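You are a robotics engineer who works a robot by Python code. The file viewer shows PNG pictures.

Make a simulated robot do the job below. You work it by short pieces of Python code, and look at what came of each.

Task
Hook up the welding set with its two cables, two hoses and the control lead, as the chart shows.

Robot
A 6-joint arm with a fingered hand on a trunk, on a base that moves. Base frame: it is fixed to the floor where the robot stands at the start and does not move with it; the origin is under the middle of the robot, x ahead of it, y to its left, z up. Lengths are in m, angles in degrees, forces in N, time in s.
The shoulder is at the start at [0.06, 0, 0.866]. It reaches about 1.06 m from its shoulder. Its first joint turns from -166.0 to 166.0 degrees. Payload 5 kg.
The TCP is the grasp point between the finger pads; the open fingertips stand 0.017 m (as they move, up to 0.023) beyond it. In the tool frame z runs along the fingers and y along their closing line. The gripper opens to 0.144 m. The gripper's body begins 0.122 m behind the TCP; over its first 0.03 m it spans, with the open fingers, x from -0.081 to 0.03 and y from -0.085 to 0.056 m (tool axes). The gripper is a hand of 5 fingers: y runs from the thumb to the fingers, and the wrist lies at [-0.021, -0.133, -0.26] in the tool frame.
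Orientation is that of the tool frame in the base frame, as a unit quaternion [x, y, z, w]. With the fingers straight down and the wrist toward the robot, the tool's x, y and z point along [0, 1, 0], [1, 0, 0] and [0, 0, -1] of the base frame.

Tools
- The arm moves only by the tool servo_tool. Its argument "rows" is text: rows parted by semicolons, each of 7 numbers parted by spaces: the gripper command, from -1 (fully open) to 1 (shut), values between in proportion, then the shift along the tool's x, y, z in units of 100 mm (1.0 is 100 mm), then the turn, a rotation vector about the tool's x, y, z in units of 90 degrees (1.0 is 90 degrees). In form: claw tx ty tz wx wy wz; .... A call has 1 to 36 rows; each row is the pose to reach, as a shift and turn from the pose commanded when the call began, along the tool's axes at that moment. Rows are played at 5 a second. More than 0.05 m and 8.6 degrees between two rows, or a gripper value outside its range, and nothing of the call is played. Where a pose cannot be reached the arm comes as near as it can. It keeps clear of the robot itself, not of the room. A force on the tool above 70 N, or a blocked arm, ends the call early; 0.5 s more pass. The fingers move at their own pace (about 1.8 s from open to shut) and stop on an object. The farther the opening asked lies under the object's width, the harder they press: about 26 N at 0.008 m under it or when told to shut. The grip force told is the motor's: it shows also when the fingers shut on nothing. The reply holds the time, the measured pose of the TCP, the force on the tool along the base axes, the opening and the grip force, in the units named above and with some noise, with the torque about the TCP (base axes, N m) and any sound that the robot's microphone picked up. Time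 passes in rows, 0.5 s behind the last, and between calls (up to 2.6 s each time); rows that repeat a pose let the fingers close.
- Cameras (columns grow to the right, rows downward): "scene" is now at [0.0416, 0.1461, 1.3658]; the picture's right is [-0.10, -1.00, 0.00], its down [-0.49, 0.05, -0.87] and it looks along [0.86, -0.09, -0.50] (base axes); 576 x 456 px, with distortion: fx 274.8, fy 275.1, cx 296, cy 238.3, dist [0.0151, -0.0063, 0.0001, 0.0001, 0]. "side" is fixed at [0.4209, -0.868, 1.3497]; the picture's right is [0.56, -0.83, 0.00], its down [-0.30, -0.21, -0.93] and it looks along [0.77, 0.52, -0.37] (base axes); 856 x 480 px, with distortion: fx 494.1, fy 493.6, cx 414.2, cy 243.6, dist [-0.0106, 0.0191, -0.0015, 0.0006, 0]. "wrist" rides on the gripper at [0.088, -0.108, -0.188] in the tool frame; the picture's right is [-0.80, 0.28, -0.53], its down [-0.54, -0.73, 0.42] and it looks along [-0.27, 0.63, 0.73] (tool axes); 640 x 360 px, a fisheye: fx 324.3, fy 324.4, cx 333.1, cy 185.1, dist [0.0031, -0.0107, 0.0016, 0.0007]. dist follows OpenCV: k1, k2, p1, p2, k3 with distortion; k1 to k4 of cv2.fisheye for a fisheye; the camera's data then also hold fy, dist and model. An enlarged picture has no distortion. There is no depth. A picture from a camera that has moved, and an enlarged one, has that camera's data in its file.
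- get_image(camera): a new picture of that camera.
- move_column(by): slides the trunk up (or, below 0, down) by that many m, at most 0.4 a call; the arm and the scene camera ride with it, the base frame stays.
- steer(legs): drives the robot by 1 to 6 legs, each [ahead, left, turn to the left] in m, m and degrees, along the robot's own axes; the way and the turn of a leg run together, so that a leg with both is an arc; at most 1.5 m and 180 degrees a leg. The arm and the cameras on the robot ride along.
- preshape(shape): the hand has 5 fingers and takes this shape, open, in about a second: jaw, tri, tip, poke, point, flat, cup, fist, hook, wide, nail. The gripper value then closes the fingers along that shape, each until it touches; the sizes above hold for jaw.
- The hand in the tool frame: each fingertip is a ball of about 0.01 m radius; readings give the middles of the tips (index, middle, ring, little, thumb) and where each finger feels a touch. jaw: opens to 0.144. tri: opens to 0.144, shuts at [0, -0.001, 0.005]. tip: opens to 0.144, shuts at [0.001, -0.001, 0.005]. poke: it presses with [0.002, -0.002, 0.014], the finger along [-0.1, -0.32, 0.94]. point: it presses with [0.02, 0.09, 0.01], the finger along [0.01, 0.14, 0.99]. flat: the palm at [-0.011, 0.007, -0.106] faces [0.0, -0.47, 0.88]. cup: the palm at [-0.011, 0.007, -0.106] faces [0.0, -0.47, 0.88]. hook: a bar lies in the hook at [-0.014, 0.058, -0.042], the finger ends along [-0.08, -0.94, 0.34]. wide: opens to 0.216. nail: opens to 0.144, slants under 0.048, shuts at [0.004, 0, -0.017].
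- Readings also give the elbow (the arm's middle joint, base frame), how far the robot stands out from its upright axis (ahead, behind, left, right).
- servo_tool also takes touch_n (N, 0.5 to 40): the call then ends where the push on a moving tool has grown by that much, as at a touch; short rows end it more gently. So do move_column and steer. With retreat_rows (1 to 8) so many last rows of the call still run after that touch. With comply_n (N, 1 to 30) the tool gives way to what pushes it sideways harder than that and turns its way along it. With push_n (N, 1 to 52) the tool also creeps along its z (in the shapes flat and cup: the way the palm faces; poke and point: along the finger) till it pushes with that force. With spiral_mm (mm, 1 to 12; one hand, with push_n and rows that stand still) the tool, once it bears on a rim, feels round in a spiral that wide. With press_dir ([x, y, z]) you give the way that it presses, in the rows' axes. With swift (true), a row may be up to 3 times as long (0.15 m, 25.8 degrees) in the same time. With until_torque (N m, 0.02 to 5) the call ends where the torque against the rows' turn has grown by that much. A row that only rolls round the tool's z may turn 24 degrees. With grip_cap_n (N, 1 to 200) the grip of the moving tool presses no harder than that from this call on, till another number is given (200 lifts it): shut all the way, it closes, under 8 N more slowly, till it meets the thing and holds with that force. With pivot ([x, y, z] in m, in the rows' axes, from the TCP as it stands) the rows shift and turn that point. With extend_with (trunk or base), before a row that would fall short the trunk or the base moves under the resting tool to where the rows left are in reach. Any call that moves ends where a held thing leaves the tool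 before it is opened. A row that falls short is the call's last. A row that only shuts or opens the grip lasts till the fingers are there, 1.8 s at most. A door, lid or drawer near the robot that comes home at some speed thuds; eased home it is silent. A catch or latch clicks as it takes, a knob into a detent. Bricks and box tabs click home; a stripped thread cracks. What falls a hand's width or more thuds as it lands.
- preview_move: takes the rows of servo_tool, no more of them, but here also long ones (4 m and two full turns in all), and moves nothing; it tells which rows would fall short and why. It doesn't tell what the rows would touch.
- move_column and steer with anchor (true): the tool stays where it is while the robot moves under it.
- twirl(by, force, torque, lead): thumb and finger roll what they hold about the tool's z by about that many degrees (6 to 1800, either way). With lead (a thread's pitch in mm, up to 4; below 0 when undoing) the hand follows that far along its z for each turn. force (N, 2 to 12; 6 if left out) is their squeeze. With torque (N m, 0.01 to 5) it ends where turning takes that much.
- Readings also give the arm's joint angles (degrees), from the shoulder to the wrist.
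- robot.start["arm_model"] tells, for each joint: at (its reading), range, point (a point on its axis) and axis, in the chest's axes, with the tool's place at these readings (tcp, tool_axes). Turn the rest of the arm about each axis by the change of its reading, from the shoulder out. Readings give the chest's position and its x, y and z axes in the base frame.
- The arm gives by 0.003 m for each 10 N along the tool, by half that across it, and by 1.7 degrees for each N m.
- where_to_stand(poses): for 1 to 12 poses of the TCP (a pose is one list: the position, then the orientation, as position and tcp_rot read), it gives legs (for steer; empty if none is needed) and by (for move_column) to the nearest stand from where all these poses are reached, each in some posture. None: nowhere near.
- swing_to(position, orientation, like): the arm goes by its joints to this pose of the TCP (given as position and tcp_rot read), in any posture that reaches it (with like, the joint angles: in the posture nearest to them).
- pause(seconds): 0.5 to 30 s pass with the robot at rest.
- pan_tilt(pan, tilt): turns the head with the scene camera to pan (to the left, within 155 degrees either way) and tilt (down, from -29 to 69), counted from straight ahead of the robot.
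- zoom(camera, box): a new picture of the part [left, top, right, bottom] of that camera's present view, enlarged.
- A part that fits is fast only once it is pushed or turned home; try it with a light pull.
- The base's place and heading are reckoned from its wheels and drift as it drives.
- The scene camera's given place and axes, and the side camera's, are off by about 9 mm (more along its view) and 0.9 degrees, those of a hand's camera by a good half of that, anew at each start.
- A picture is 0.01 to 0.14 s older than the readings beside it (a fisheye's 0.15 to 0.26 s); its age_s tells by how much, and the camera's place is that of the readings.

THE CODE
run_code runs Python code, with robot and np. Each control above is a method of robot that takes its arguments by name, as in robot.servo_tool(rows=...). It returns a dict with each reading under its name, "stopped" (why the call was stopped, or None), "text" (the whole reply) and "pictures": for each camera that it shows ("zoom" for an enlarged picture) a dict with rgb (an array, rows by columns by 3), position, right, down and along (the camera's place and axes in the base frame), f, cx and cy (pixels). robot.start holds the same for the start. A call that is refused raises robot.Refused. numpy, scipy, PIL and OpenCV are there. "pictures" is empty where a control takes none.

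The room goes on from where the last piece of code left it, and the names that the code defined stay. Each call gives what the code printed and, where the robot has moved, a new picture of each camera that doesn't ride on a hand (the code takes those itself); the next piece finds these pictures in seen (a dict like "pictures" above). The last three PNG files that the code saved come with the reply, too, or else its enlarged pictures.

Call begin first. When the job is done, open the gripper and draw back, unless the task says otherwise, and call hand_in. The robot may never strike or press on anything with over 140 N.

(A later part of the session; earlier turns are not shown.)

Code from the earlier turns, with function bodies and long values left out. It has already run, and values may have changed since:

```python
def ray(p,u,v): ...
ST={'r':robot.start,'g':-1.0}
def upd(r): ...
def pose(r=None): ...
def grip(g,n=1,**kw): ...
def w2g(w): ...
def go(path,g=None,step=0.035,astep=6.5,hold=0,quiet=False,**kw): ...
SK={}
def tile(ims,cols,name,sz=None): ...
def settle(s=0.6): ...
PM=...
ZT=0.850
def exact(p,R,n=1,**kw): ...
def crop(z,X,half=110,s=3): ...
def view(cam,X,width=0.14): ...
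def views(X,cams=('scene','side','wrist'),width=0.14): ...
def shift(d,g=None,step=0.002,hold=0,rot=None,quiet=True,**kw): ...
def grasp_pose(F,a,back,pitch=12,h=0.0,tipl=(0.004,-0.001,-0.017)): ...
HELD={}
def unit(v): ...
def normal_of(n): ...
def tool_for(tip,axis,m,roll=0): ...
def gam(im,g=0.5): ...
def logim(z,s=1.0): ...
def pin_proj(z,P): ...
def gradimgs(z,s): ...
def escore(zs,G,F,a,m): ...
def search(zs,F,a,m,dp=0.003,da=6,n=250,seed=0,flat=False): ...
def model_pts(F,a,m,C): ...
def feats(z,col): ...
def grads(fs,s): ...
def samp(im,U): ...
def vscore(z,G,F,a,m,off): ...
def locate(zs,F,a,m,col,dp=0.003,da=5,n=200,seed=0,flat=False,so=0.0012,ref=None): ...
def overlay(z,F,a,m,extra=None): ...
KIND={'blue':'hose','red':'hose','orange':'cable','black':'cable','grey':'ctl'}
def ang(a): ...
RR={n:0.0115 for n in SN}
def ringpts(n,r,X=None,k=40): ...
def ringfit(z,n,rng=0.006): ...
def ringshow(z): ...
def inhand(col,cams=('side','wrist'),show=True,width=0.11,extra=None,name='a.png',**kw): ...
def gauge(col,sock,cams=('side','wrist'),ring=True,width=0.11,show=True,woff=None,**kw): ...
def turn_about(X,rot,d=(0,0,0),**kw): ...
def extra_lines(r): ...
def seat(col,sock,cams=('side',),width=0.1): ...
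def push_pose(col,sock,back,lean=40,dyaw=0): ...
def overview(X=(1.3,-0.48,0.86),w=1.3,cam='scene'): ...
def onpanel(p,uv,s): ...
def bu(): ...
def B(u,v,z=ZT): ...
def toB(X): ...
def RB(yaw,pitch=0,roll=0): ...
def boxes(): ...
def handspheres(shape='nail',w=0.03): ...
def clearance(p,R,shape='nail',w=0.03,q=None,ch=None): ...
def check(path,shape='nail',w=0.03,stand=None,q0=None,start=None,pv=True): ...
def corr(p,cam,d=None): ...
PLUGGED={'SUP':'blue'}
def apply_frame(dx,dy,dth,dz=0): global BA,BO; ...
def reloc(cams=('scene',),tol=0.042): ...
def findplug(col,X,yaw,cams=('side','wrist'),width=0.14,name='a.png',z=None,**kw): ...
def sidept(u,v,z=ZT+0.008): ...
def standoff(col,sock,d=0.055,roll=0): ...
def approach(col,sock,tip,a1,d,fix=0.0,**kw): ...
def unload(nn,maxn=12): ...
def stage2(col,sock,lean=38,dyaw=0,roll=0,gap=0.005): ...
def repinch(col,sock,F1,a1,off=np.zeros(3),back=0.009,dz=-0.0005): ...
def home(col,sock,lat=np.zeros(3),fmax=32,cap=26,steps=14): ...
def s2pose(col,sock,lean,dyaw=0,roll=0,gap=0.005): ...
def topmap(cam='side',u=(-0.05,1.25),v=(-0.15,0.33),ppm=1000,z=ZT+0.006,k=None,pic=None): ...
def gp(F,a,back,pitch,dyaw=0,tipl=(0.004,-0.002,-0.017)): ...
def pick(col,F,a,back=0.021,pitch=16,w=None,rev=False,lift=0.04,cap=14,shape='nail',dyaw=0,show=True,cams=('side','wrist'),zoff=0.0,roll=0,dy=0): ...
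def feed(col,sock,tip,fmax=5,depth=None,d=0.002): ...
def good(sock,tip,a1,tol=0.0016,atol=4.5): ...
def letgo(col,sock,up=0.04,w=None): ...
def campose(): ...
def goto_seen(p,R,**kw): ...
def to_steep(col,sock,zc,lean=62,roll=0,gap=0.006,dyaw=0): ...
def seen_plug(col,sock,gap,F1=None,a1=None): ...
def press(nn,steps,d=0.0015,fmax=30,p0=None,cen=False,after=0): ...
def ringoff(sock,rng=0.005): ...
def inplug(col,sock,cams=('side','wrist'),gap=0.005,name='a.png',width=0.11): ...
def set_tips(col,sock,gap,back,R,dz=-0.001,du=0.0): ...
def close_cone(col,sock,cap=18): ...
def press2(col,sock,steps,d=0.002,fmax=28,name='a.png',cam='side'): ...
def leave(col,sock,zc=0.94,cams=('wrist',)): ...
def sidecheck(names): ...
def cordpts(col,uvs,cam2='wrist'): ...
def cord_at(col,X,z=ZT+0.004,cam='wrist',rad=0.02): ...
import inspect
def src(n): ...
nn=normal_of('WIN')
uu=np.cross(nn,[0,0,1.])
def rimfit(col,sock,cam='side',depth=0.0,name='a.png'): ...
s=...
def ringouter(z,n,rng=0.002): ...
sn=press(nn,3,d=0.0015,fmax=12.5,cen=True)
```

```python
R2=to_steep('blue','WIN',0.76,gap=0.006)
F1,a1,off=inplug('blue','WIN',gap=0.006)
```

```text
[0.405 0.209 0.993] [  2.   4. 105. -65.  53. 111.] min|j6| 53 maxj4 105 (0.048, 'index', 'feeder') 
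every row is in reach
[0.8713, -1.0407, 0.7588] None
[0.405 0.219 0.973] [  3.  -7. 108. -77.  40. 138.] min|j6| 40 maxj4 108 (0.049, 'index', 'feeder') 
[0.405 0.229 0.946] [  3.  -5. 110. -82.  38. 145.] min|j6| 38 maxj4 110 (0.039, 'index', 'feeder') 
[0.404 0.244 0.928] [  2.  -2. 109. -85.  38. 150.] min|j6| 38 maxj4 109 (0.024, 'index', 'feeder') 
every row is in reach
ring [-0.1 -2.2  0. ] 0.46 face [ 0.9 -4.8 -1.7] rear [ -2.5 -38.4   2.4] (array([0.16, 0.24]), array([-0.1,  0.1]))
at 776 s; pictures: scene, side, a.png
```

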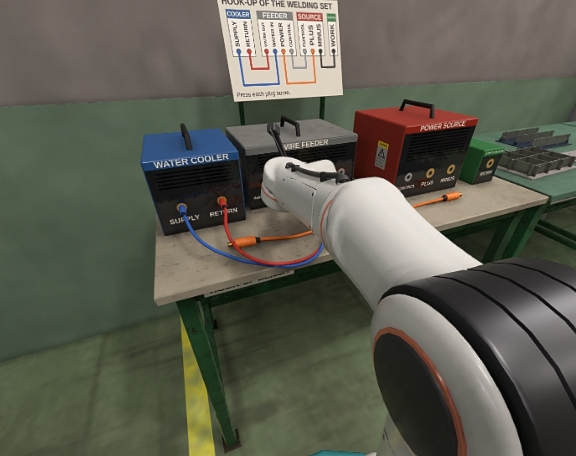

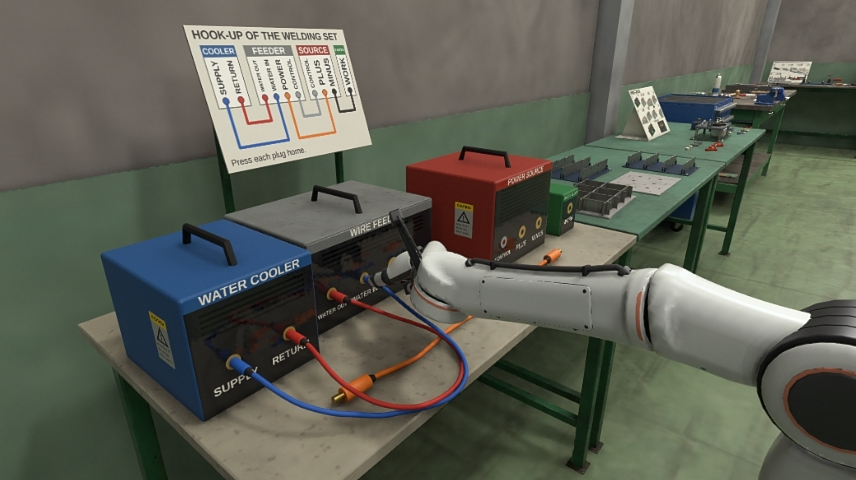

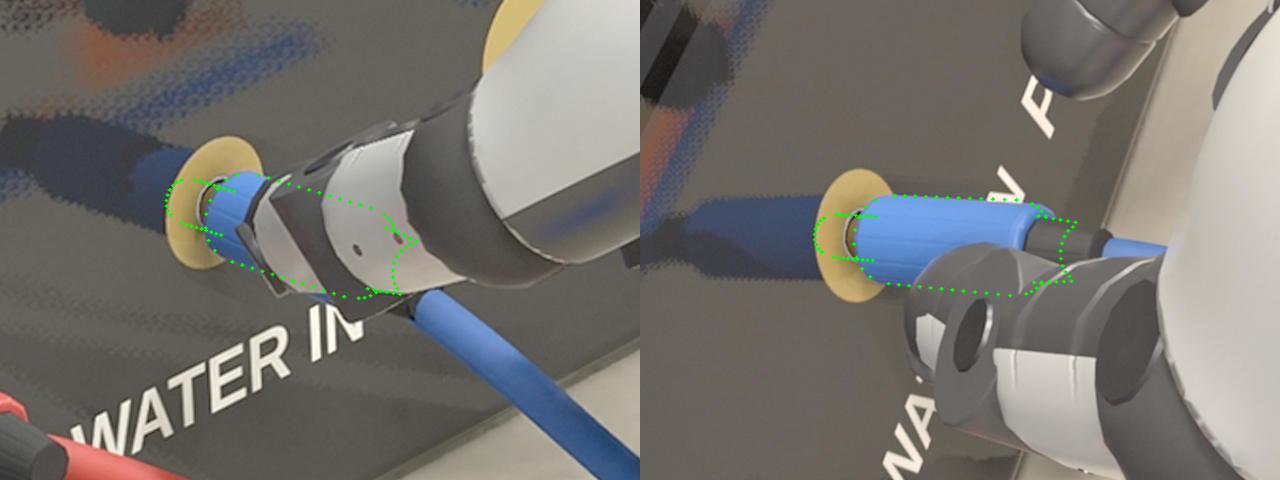

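```python
set_tips('blue','WIN',0.005,0.009,R2,dz=-0.0035)
close_cone('blue','WIN',cap=7)
tile([HELD['i1'],HELD['i2'],HELD['i3']],2,'a.png')
```

```text
ring [-0.4 -2.2  0. ] 0.46
tcp-target [-0.5  0.1 -1.1]
closed F 0.8 -1.1 -0.3 7.3 [  2   9   6   0 -18   4] [[0.0028, 0.0012, 0.0076], None, None, None, [0.0009, -0.0088, 0.0049]]
at 782 s; pictures: scene, side, a.png
```

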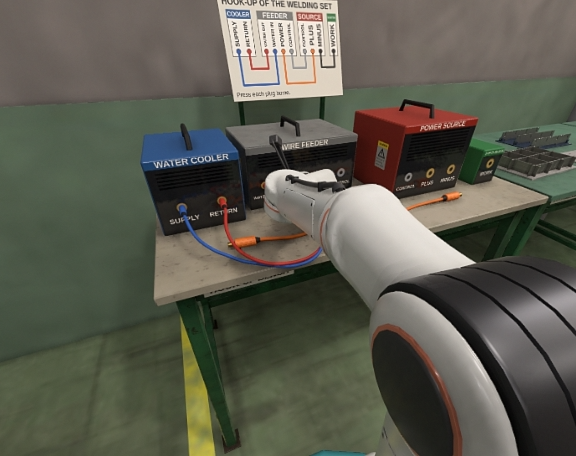

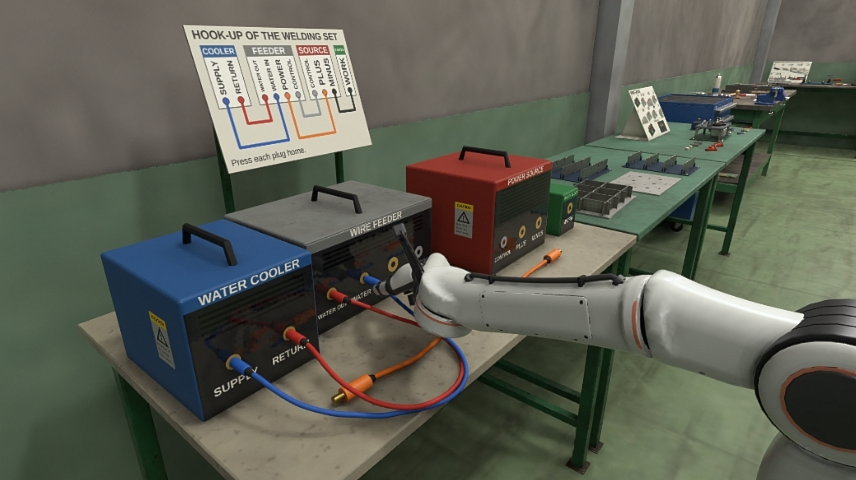

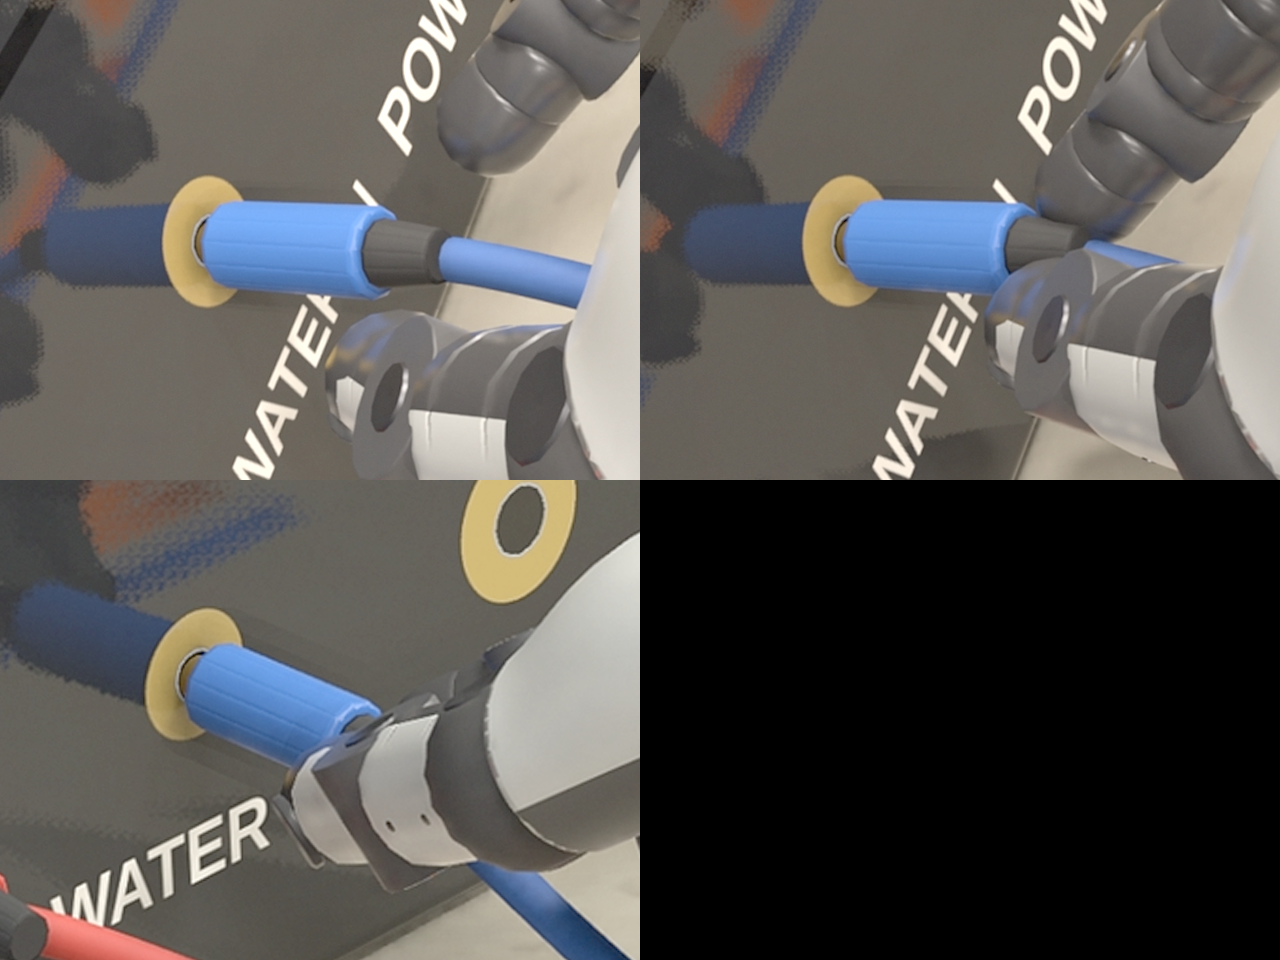

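```python
shift([0,0,0.0018],step=0.001,hold=1);grip(1,2,grip_cap_n=12)
ok=press2('blue','WIN',10);print(ok)
```

```text
0:(0 -4.3 -0) T [-0.01, 0.02, 0.01] tips [  2   7   6   0 -17   4]
1:(1 -8.8 -1) T [0.0, 0.01, 0.01] tips [  2   7   6   0 -17   4]
1:(0 -12.6 -0) T [-0.03, -0.02, 0.0] tips [  2   7   6   0 -17   4]
1:(0 -13.8 -0) T [-0.04, 0.03, 0.01] tips [  2   9   5  -1 -17   4]
1:(0 -15.7 -1) T [-0.04, -0.03, 0.02] tips [  2   9   5  -2 -17   4]
2:(1 -18.1 -0) T [0.0, -0.01, 0.0] tips [  2   9   5  -2 -17   4]
2:(1 -16.3 -0)['heard: snap'] T [-0.05, -0.01, -0.02] tips [  2   9   5  -2 -17   4]
True
at 792 s; pictures: scene, side, a.png
```

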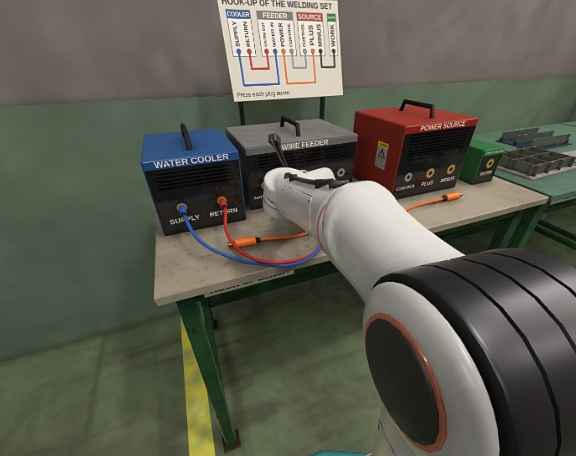

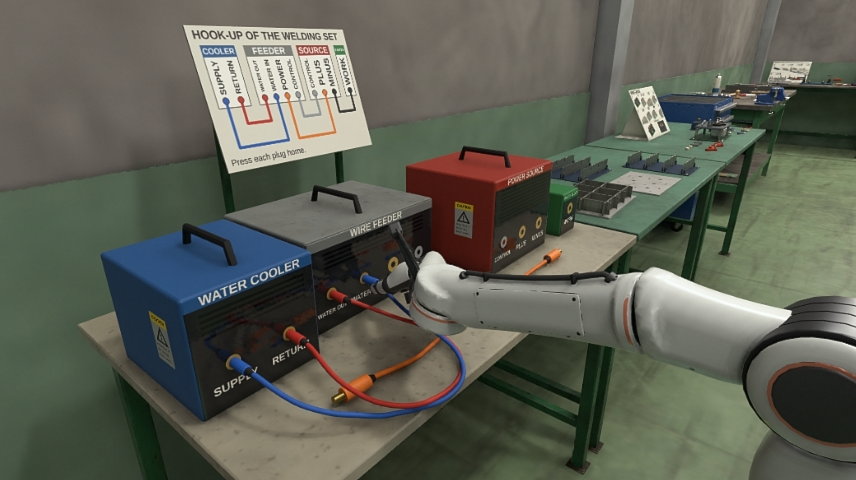

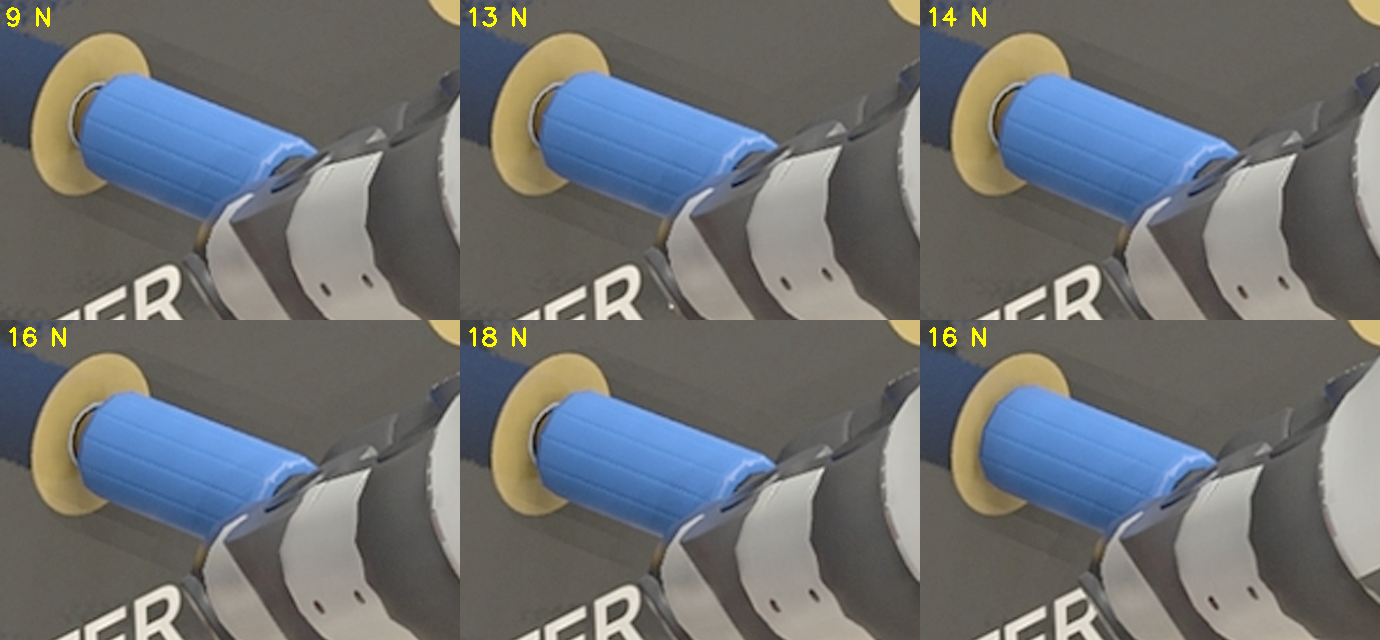

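```python
leave('blue','WIN')
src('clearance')
path=[(B(0.5,0.1,1.08),RB(120,10)),(B(0.62,0.05,1.08),RB(180,0))];check(path,'tip');go(path,step=0.03,astep=6,quiet=True);settle()
tile([topmap('side',u=(0.0,1.25),v=(-0.2,0.33))],1,'a.png');sidecheck(['POW','CF','CS','PLUS','MINUS','WORK'])
```

```text
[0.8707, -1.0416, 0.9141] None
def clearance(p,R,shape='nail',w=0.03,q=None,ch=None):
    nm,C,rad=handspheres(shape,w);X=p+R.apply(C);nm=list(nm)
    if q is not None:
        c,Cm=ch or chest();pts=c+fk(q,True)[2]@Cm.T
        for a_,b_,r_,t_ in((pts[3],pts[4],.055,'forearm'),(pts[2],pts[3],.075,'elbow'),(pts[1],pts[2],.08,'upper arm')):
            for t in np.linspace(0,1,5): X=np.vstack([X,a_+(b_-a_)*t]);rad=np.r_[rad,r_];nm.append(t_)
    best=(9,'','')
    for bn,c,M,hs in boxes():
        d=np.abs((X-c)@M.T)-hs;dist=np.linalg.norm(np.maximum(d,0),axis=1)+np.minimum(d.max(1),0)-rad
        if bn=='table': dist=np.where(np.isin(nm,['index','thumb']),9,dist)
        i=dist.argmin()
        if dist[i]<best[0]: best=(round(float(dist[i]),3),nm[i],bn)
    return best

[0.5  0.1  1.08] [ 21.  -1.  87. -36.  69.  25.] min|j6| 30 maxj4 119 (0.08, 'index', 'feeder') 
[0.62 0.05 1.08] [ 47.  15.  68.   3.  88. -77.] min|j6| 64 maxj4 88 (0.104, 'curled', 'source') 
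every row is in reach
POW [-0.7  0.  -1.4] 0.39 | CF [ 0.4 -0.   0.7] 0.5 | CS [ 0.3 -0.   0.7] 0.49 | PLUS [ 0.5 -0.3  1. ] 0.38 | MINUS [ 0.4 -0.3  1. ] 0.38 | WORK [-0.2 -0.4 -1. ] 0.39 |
at 805 s; pictures: scene, side, a.png
```

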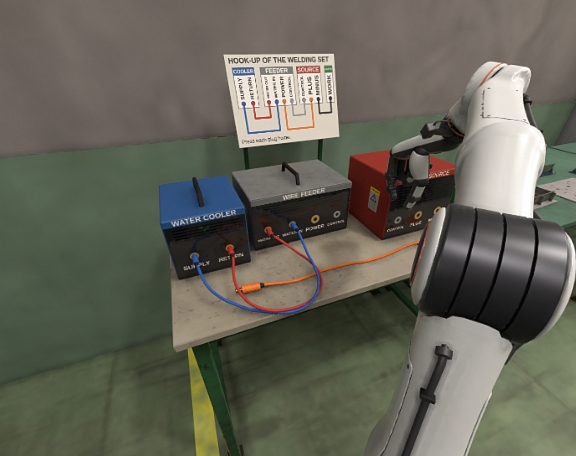

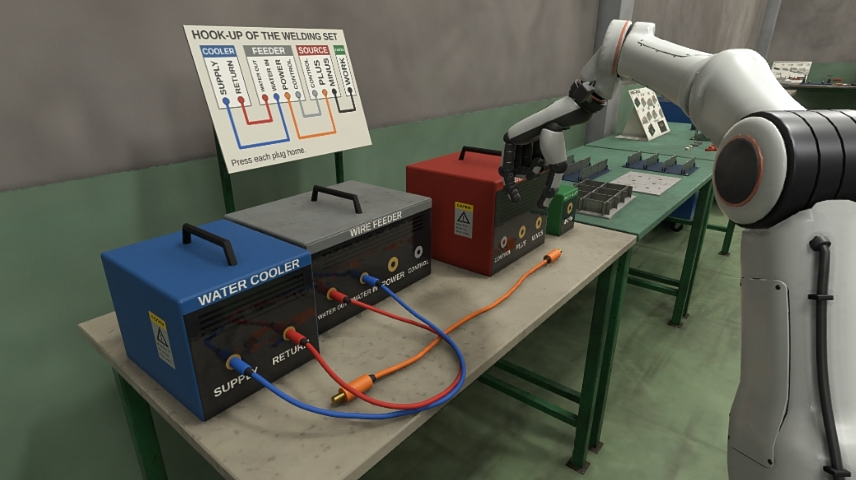

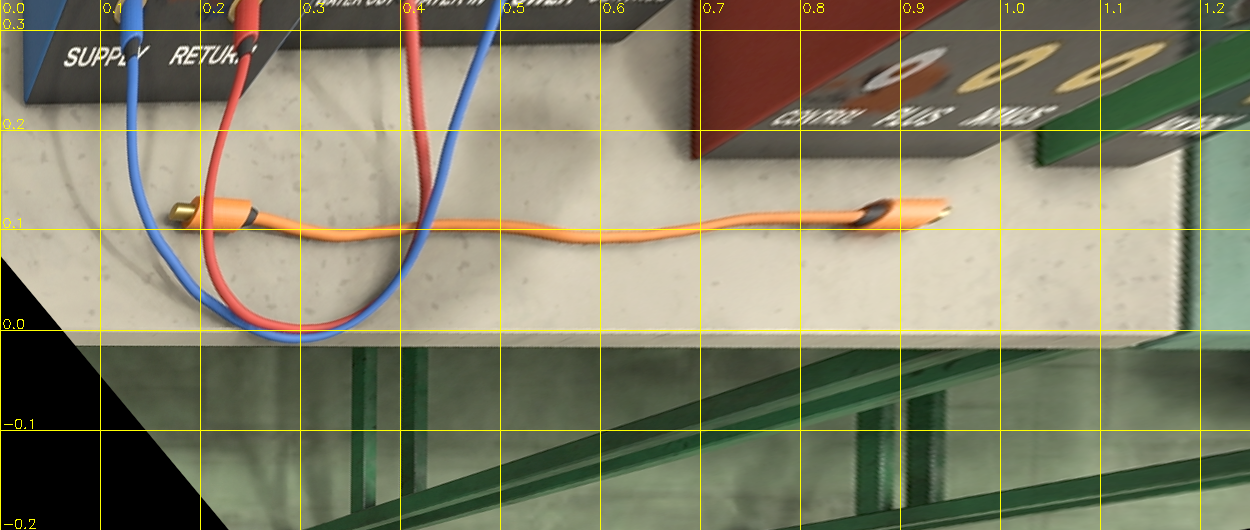

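```python
boxes0=boxes
def boxes():
    out=boxes0()
    for s,c in list(PLUGGED.items())+list(globals().get('VIRT',{}).items()):
        m=PM[KIND[c]];nn=normal_of(s);uu=np.cross(nn,[0,0,1.]);L=m['L']+0.002
        out.append(('plug '+s,SK[s]-nn*L/2,np.array([uu,nn,[0,0,1.]]),np.array([m['r']*0.9,L/2,m['r']*0.9])))
        out.append(('cord '+s,SK[s]-nn*(L+0.02)+[0,0,-0.002],np.array([uu,nn,[0,0,1.]]),np.array([0.005,0.02,0.006])))
    return out
def clall(p,R,shape,w,n=3):
    nm,C,rad=handspheres(shape,w);X=p+R.apply(C);res=[]
    for bn,c,M,hs in boxes():
        d=np.abs((X-c)@M.T)-hs;dist=np.linalg.norm(np.maximum(d,0),axis=1)+np.minimum(d.max(1),0)-rad;i=dist.argmin();res.append((int(round(dist[i]*1000)),nm[i],bn))
    return sorted(res)[:n]
def sethold(back,pitch): HELD['a']=np.array([np.cos(np.radians(pitch)),0,np.sin(np.radians(pitch))]);HELD['F']=np.array([0.004,-0.001,-0.015])+HELD['a']*back
for sock,col,VIRT in (('POW','orange',{}),('PLUS','orange',{}),('CF','grey',{'POW':'orange'}),('CS','grey',{'PLUS':'orange'}),('MINUS','black',{'PLUS':'orange'}),('WORK','black',{})):
    for pitch in (8,16):
        sethold(0.034,pitch);print(sock,'pitch',pitch)
        for roll in (0,15,25,40): print('   ',roll,clall(*standoff(col,sock,-0.013,roll),'nail',0.03))
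VIRT={}
```

```text
POW pitch 8
    0 [(13, 'thumb', 'plug WIN'), (14, 'thumb', 'cord WIN'), (22, 'index', 'feeder')]
    15 [(20, 'thumb', 'plug WIN'), (22, 'index', 'feeder'), (22, 'thumb', 'cord WIN')]
    25 [(22, 'index', 'feeder'), (28, 'thumb', 'plug WIN'), (30, 'thumb', 'cord WIN')]
    40 [(22, 'index', 'feeder'), (41, 'thumb', 'plug WIN'), (44, 'thumb', 'cord WIN')]
POW pitch 16
    0 [(14, 'thumb', 'cord WIN'), (14, 'thumb', 'plug WIN'), (27, 'index', 'feeder')]
    15 [(20, 'thumb', 'plug WIN'), (22, 'thumb', 'cord WIN'), (27, 'index', 'feeder')]
    25 [(27, 'index', 'feeder'), (27, 'thumb', 'plug WIN'), (30, 'thumb', 'cord WIN')]
    40 [(27, 'index', 'feeder'), (41, 'thumb', 'plug WIN'), (44, 'thumb', 'cord WIN')]
PLUS pitch 8
    0 [(10, 'camera', 'source'), (65, 'index', 'table'), (77, 'camera', 'source handle')]
    15 [(21, 'index', 'source'), (31, 'camera', 'source handle'), (58, 'index', 'table')]
    25 [(13, 'camera', 'source handle'), (21, 'index', 'source'), (54, 'index', 'table')]
    40 [(20, 'camera', 'source handle'), (21, 'index', 'source'), (48, 'index', 'table')]
PLUS pitch 16
    0 [(17, 'camera', 'source'), (65, 'index', 'table'), (88, 'camera', 'source handle')]
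    15 [(27, 'index', 'source'), (50, 'camera', 'source handle'), (58, 'index', 'table')]
    25 [(27, 'index', 'source'), (39, 'camera', 'source handle'), (54, 'index', 'table')]
    40 [(27, 'index', 'source'), (45, 'camera', 'source handle'), (48, 'index', 'table')]
CF pitch 8
    0 [(9, 'thumb', 'plug POW'), (15, 'thumb', 'cord POW'), (19, 'camera', 'feeder handle')]
    15 [(14, 'thumb', 'plug POW'), (23, 'thumb', 'cord POW'), (24, 'index', 'feeder')]
    25 [(22, 'thumb', 'plug POW'), (24, 'index', 'feeder'), (25, 'knuckle', 'source')]
    40 [(6, 'knuckle', 'source'), (24, 'index', 'feeder'), (36, 'thumb', 'plug POW')]
CF pitch 16
    0 [(9, 'thumb', 'plug POW'), (15, 'thumb', 'cord POW'), (27, 'index', 'feeder')]
    15 [(14, 'thumb', 'plug POW'), (22, 'thumb', 'cord POW'), (27, 'index', 'feeder')]
    25 [(21, 'thumb', 'plug POW'), (25, 'knuckle', 'source'), (27, 'index', 'feeder')]
    40 [(7, 'knuckle', 'source'), (27, 'index', 'feeder'), (35, 'thumb', 'plug POW')]
CS pitch 8
    0 [(22, 'index', 'plug PLUS'), (22, 'index', 'source'), (32, 'index', 'cord PLUS')]
    15 [(17, 'index', 'plug PLUS'), (22, 'index', 'source'), (25, 'index', 'cord PLUS')]
    25 [(6, 'index', 'plug PLUS'), (19, 'index', 'cord PLUS'), (22, 'index', 'source')]
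    40 [(-9, 'index', 'plug PLUS'), (6, 'index', 'cord PLUS'), (22, 'index', 'source')]
CS pitch 16
    0 [(22, 'index', 'plug PLUS'), (27, 'index', 'source'), (31, 'index', 'cord PLUS')]
    15 [(17, 'index', 'plug PLUS'), (24, 'index', 'cord PLUS'), (27, 'index', 'source')]
    25 [(6, 'index', 'plug PLUS'), (16, 'index', 'cord PLUS'), (27, 'index', 'source')]
    40 [(-9, 'index', 'plug PLUS'), (1, 'index', 'cord PLUS'), (27, 'index', 'source')]
MINUS pitch 8
    0 [(6, 'camera', 'source handle'), (10, 'camera', 'source'), (11, 'thumb', 'plug PLUS')]
    15 [(13, 'camera', 'source handle'), (16, 'thumb', 'plug PLUS'), (24, 'index', 'source')]
    25 [(24, 'index', 'source'), (24, 'thumb', 'plug PLUS'), (33, 'thumb', 'cord PLUS')]
    40 [(20, 'knuckle', 'earth'), (24, 'index', 'source'), (38, 'thumb', 'plug PLUS')]
MINUS pitch 16
    0 [(11, 'thumb', 'plug PLUS'), (17, 'camera', 'source'), (17, 'thumb', 'cord PLUS')]
    15 [(16, 'thumb', 'plug PLUS'), (24, 'thumb', 'cord PLUS'), (27, 'index', 'source')]
    25 [(23, 'thumb', 'plug PLUS'), (27, 'index', 'source'), (32, 'thumb', 'cord PLUS')]
    40 [(27, 'index', 'source'), (34, 'knuckle', 'earth'), (37, 'thumb', 'plug PLUS')]
WORK pitch 8
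    0 [(11, 'camera', 'source'), (22, 'index', 'earth'), (65, 'index', 'table')]
    15 [(24, 'index', 'earth'), (58, 'index', 'table'), (61, 'camera', 'source')]
    25 [(24, 'index', 'earth'), (54, 'index', 'table'), (82, 'thumb', 'source')]
    40 [(24, 'index', 'earth'), (47, 'index', 'table'), (90, 'thumb', 'source')]
WORK pitch 16
    0 [(20, 'camera', 'source'), (27, 'index', 'earth'), (65, 'index', 'table')]
    15 [(27, 'index', 'earth'), (58, 'index', 'table'), (68, 'camera', 'source')]
    25 [(27, 'index', 'earth'), (53, 'index', 'table'), (83, 'thumb', 'source')]
    40 [(27, 'index', 'earth'), (47, 'index', 'table'), (90, 'thumb', 'source')]
at 805 s; pictures: none, as the robot has not moved
```

```python
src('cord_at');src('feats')
upd(robot.preshape(shape='nail'));grip(w2g(0.024),3,grip_cap_n=200);settle();ST['cmd']=pose()
Rc=RB(177,0);Xc=B(0.51,0.103,ZT+0.0125);pc=Xc-Rc.apply([0.004,-0.002,-0.017])
path=[(pc+[0,0,0.1],Rc),(pc+[0,0,0.035],Rc)]
check(path+[(pc,Rc),(B(0.65,0.09,0.87),RB(172,0)),(B(0.80,0.075,0.87),RB(165,0))])
go(path,step=0.025,astep=6,quiet=True);settle(1)
print(cord_at('orange',B(0.51,0.103,0.855),z=0.855))
tile([gam(z['rgb'],0.6) for z in views(B(0.49,0.103,0.86),('side','wrist'),0.25)],2,'a.png')
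```

```text
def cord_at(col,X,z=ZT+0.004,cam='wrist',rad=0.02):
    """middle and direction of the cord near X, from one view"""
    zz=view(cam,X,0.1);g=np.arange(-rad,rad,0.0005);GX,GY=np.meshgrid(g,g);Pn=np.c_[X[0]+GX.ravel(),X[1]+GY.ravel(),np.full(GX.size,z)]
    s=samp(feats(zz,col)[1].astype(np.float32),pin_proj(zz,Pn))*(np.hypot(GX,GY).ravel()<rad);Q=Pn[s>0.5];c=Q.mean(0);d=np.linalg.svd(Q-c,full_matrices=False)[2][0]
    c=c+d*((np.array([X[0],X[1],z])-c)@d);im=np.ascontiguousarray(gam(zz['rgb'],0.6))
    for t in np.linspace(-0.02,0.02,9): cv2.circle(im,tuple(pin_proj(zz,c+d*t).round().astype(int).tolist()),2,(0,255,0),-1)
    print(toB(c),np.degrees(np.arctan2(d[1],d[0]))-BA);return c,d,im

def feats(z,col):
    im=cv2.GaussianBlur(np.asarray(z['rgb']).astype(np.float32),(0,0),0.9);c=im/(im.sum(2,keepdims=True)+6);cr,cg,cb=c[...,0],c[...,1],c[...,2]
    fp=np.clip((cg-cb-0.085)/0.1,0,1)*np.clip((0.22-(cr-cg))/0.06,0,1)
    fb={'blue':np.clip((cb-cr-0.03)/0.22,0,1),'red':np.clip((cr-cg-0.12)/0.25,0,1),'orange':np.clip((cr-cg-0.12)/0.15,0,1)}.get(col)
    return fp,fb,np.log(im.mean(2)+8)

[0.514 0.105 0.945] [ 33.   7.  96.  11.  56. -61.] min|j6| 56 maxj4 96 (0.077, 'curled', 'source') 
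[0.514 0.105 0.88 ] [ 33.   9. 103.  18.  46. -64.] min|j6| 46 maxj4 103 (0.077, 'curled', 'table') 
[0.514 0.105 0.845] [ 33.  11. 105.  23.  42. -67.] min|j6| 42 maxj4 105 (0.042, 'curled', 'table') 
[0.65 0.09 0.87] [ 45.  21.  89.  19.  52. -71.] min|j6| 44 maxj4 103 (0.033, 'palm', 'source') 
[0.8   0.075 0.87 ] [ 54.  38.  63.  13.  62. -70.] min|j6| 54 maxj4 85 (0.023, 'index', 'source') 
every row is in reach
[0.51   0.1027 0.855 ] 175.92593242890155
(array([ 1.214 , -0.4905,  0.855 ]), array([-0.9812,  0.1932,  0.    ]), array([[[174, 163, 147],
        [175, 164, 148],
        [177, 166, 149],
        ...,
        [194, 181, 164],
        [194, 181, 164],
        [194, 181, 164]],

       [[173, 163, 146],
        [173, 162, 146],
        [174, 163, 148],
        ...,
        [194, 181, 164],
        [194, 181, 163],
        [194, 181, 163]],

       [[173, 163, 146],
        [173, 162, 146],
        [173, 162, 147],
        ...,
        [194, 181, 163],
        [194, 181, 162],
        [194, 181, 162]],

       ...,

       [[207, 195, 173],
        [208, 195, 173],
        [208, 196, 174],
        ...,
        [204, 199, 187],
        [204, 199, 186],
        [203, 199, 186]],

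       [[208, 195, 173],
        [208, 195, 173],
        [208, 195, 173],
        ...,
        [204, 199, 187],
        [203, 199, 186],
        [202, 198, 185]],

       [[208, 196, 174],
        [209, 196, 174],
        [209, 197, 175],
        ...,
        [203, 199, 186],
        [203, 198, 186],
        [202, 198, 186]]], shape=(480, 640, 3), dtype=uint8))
at 813 s; pictures: scene, side, a.png
```

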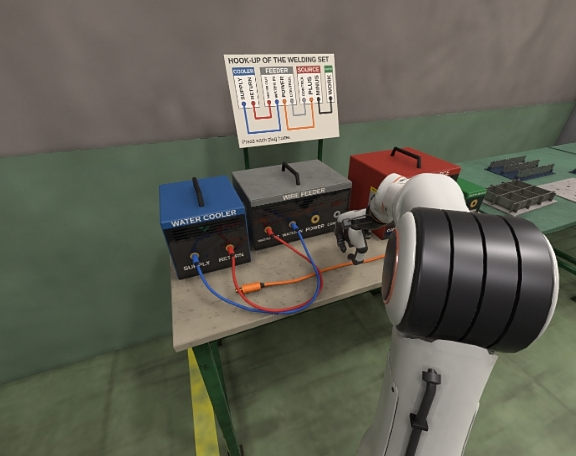

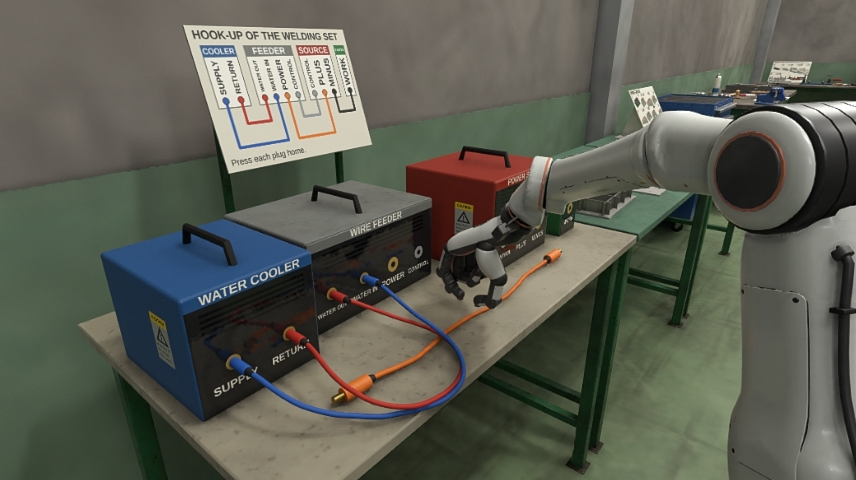

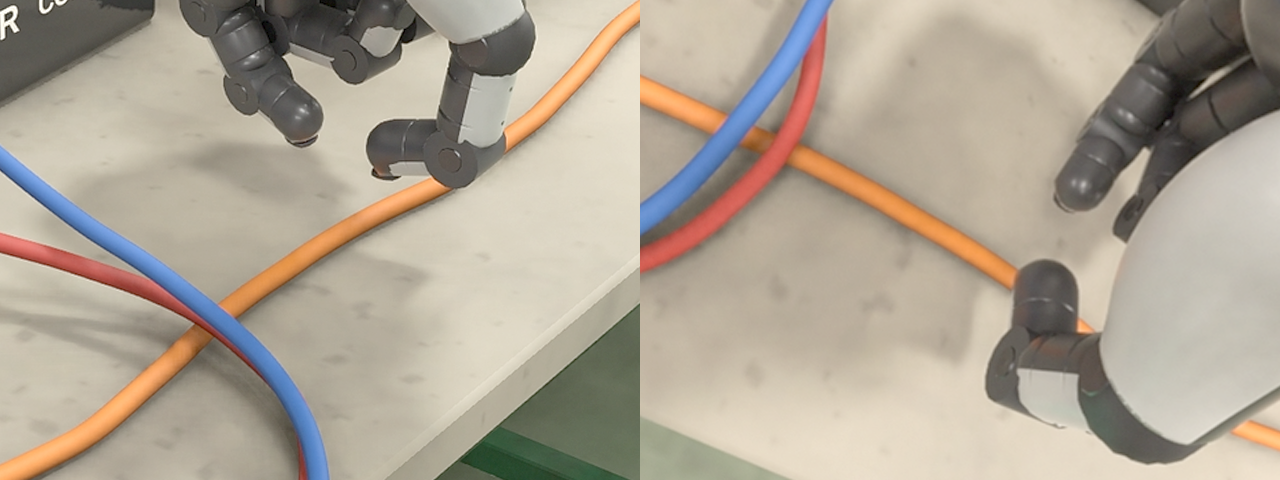

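```python
def cordpinch(c,R,cap=6,lift=0.012,w=0.022):
    X=np.array(c,float);X[2]=ZT+0.0125;pc=X-R.apply([0.004,-0.002,-0.017])
    go((pc+[0,0,0.024],R),g=w2g(w),step=0.02,astep=5,quiet=True);exact(pc+[0,0,0.02],R)
    r=go((pc+[0,0,-0.007],R),step=0.002,touch_n=3,quiet=True);r=settle(0.5);dz=pose()[0][2]-pc[2];print('down to %.1f mm'%(dz*1000),r.get('mean force'),r.get('touch'))
    if dz>0.005: print('STOPPED HIGH');return False
    r=grip(1,4,grip_cap_n=5,push_n=3);ST['cmd']=None;print('shut',r['grip_width'],r['grasp_force'],r.get('touch'))
    r=shift([0,0,lift],step=0.004,hold=1);r=grip(1,3,grip_cap_n=cap);r=settle();ST['cmd']=pose();print('lifted',r['grip_width'],r['grasp_force'],r.get('mean force'),r.get('touch'));return True
ok=cordpinch(B(0.51,0.1027,0),RB(176,0),cap=8)
ims=[]
if ok:
    z0=pose()[0][2]
    for u,v,y in((0.565,0.103,174),(0.62,0.10,170)):
        r=go((B(u,v,z0),RB(y,0)),step=0.008,astep=3,touch_n=6,quiet=True);r=settle();print(r['stopped'],r['mean force'],r['grasp_force']);ims.append(topmap('side',u=(0.0,1.25),v=(-0.1,0.3)))
    tile(ims,1,'a.png')
```

```text
err [ 0.9561 -0.7205  1.8   ] [-0.35 -0.08 -0.07]
down to -0.7 mm [-0.72, 0.34, 1.94] [[0.0091, 0.0148, -0.0046], None, None, None, None]
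shut 0.0 4.8 [[0.0098, 0.0033, -0.0046], None, None, None, None]
lifted 0.0 7.3 [-1.03, 0.65, -0.68] None
None [0.35, -0.25, -0.15] 8.0
None [0.17, 0.06, -0.23] 8.2
at 831 s; pictures: scene, side, a.png
```

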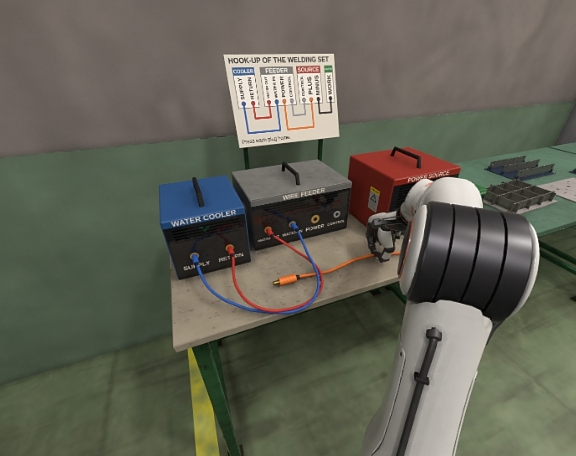

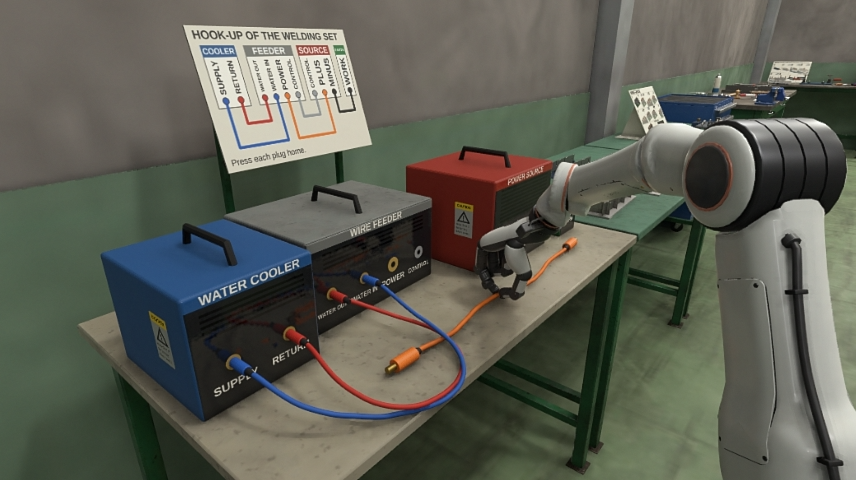

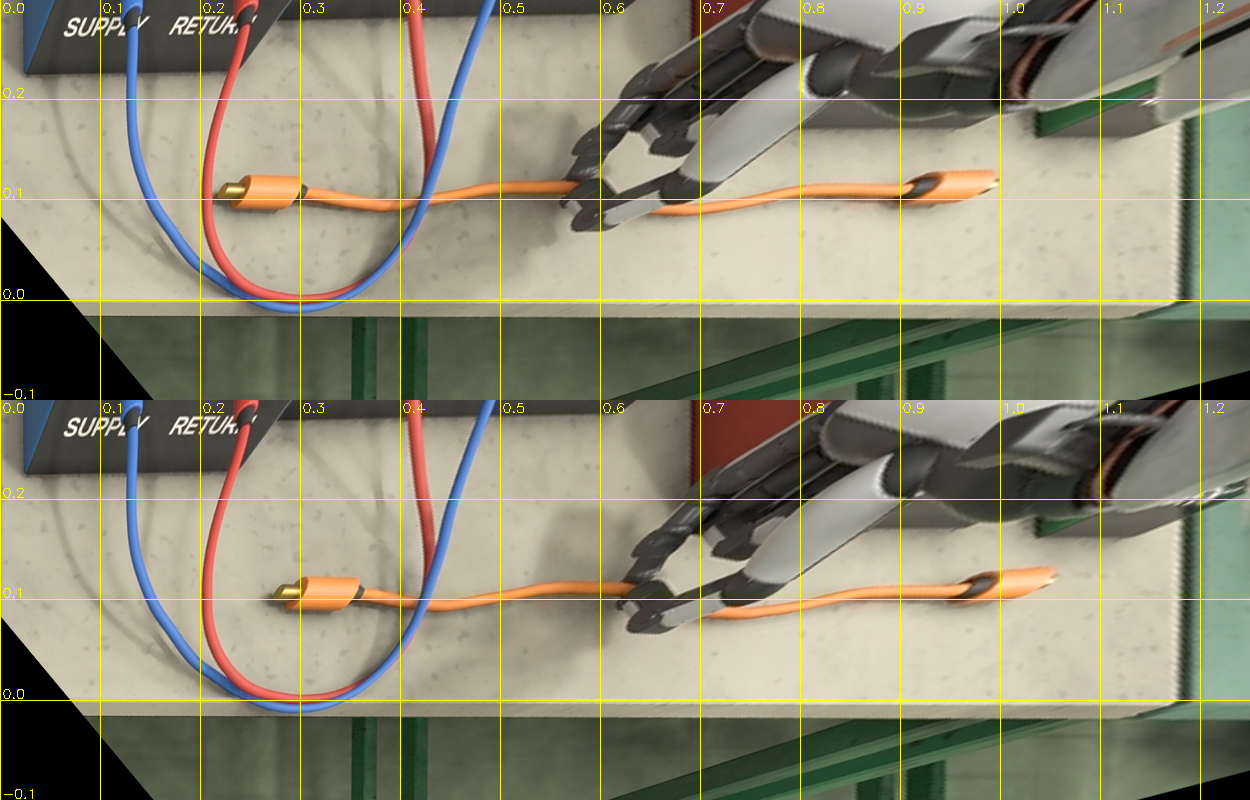

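```python
ims=[]
for u,v,y in((0.67,0.095,168),(0.72,0.087,166)):
    r=go((B(u,v,z0),RB(y,0)),step=0.006,astep=3,touch_n=4,quiet=True);st=r['stopped'];r=settle();print(st,r['mean force'],r['grasp_force']);ims.append(topmap('side',u=(0.0,1.3),v=(-0.1,0.3)))
    if st: break
tile(ims,1,'a.png')
```

```text
None [-0.14, -0.08, -0.37] 7.7
None [-1.2, 0.3, -0.34] 8.1
at 838 s; pictures: scene, side, a.png
```

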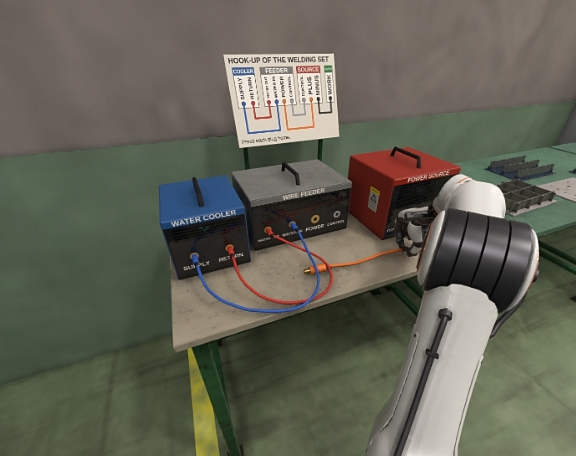

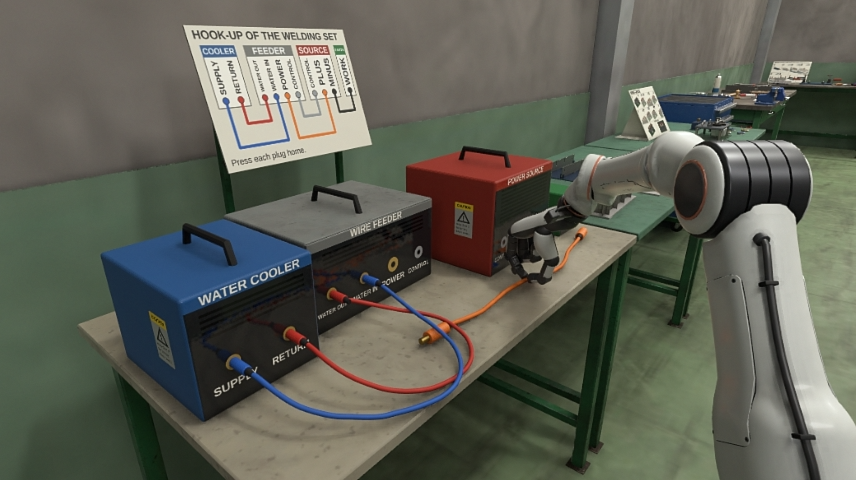

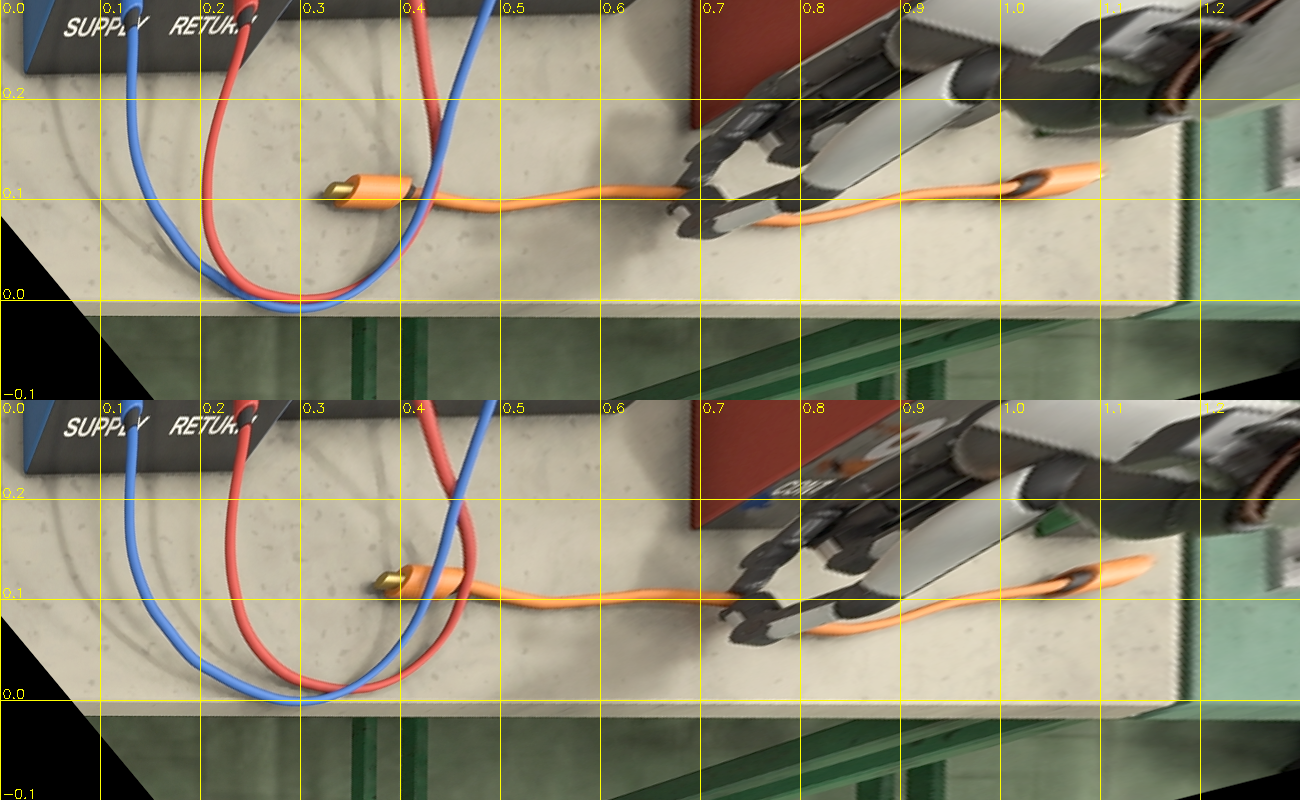

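```python
zs=views(B(0.44,0.11,0.87),('side','scene','wrist'),0.16)
tile([gam(z['rgb'],0.6) for z in zs],2,'a.png')
```

```text
at 838 s; pictures: a.png
```

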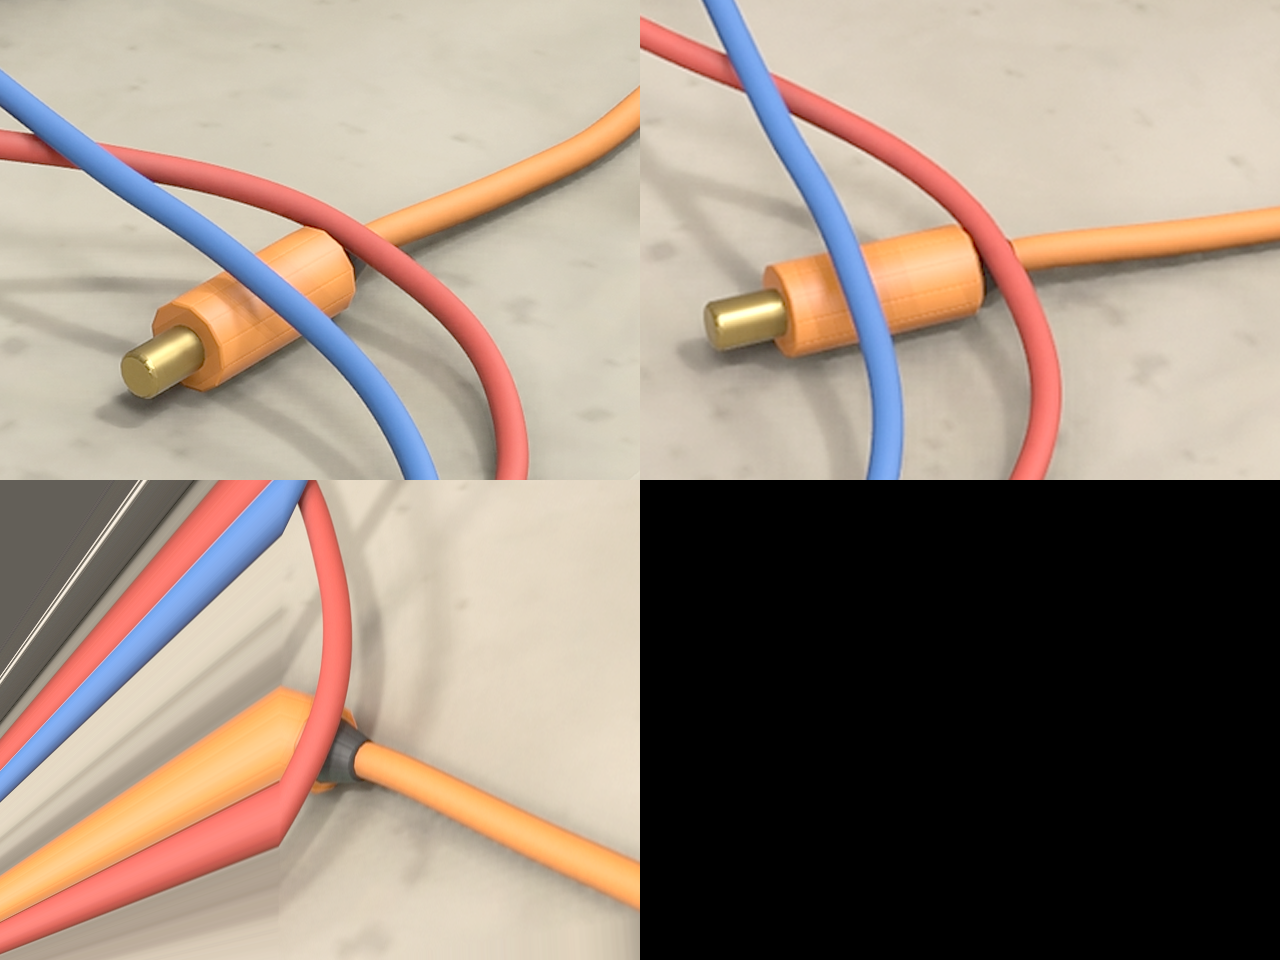

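```python
U,V=bu();ims=[]
for k in range(5):
    r=shift(U*0.006,step=0.003,hold=2);f=np.array(r['mean force']);print(k,f@U,f@V,f[2])
    ims.append(gam(view('side',B(0.45,0.11,0.87),0.2)['rgb'],0.6))
    if -f@U>3 or -f@U<0.6: break
tile(ims,3,'a.png',sz=(533,400))
```

```text
0 -0.7613489255774317 0.20796108655729395 -0.47
1 -0.6200392388513549 0.12470502108829622 -0.49
2 -0.982051521809203 0.28138018500283307 -0.42
3 -0.16493392340105054 0.029946634394141722 -0.22
at 842 s; pictures: scene, side, a.png
```

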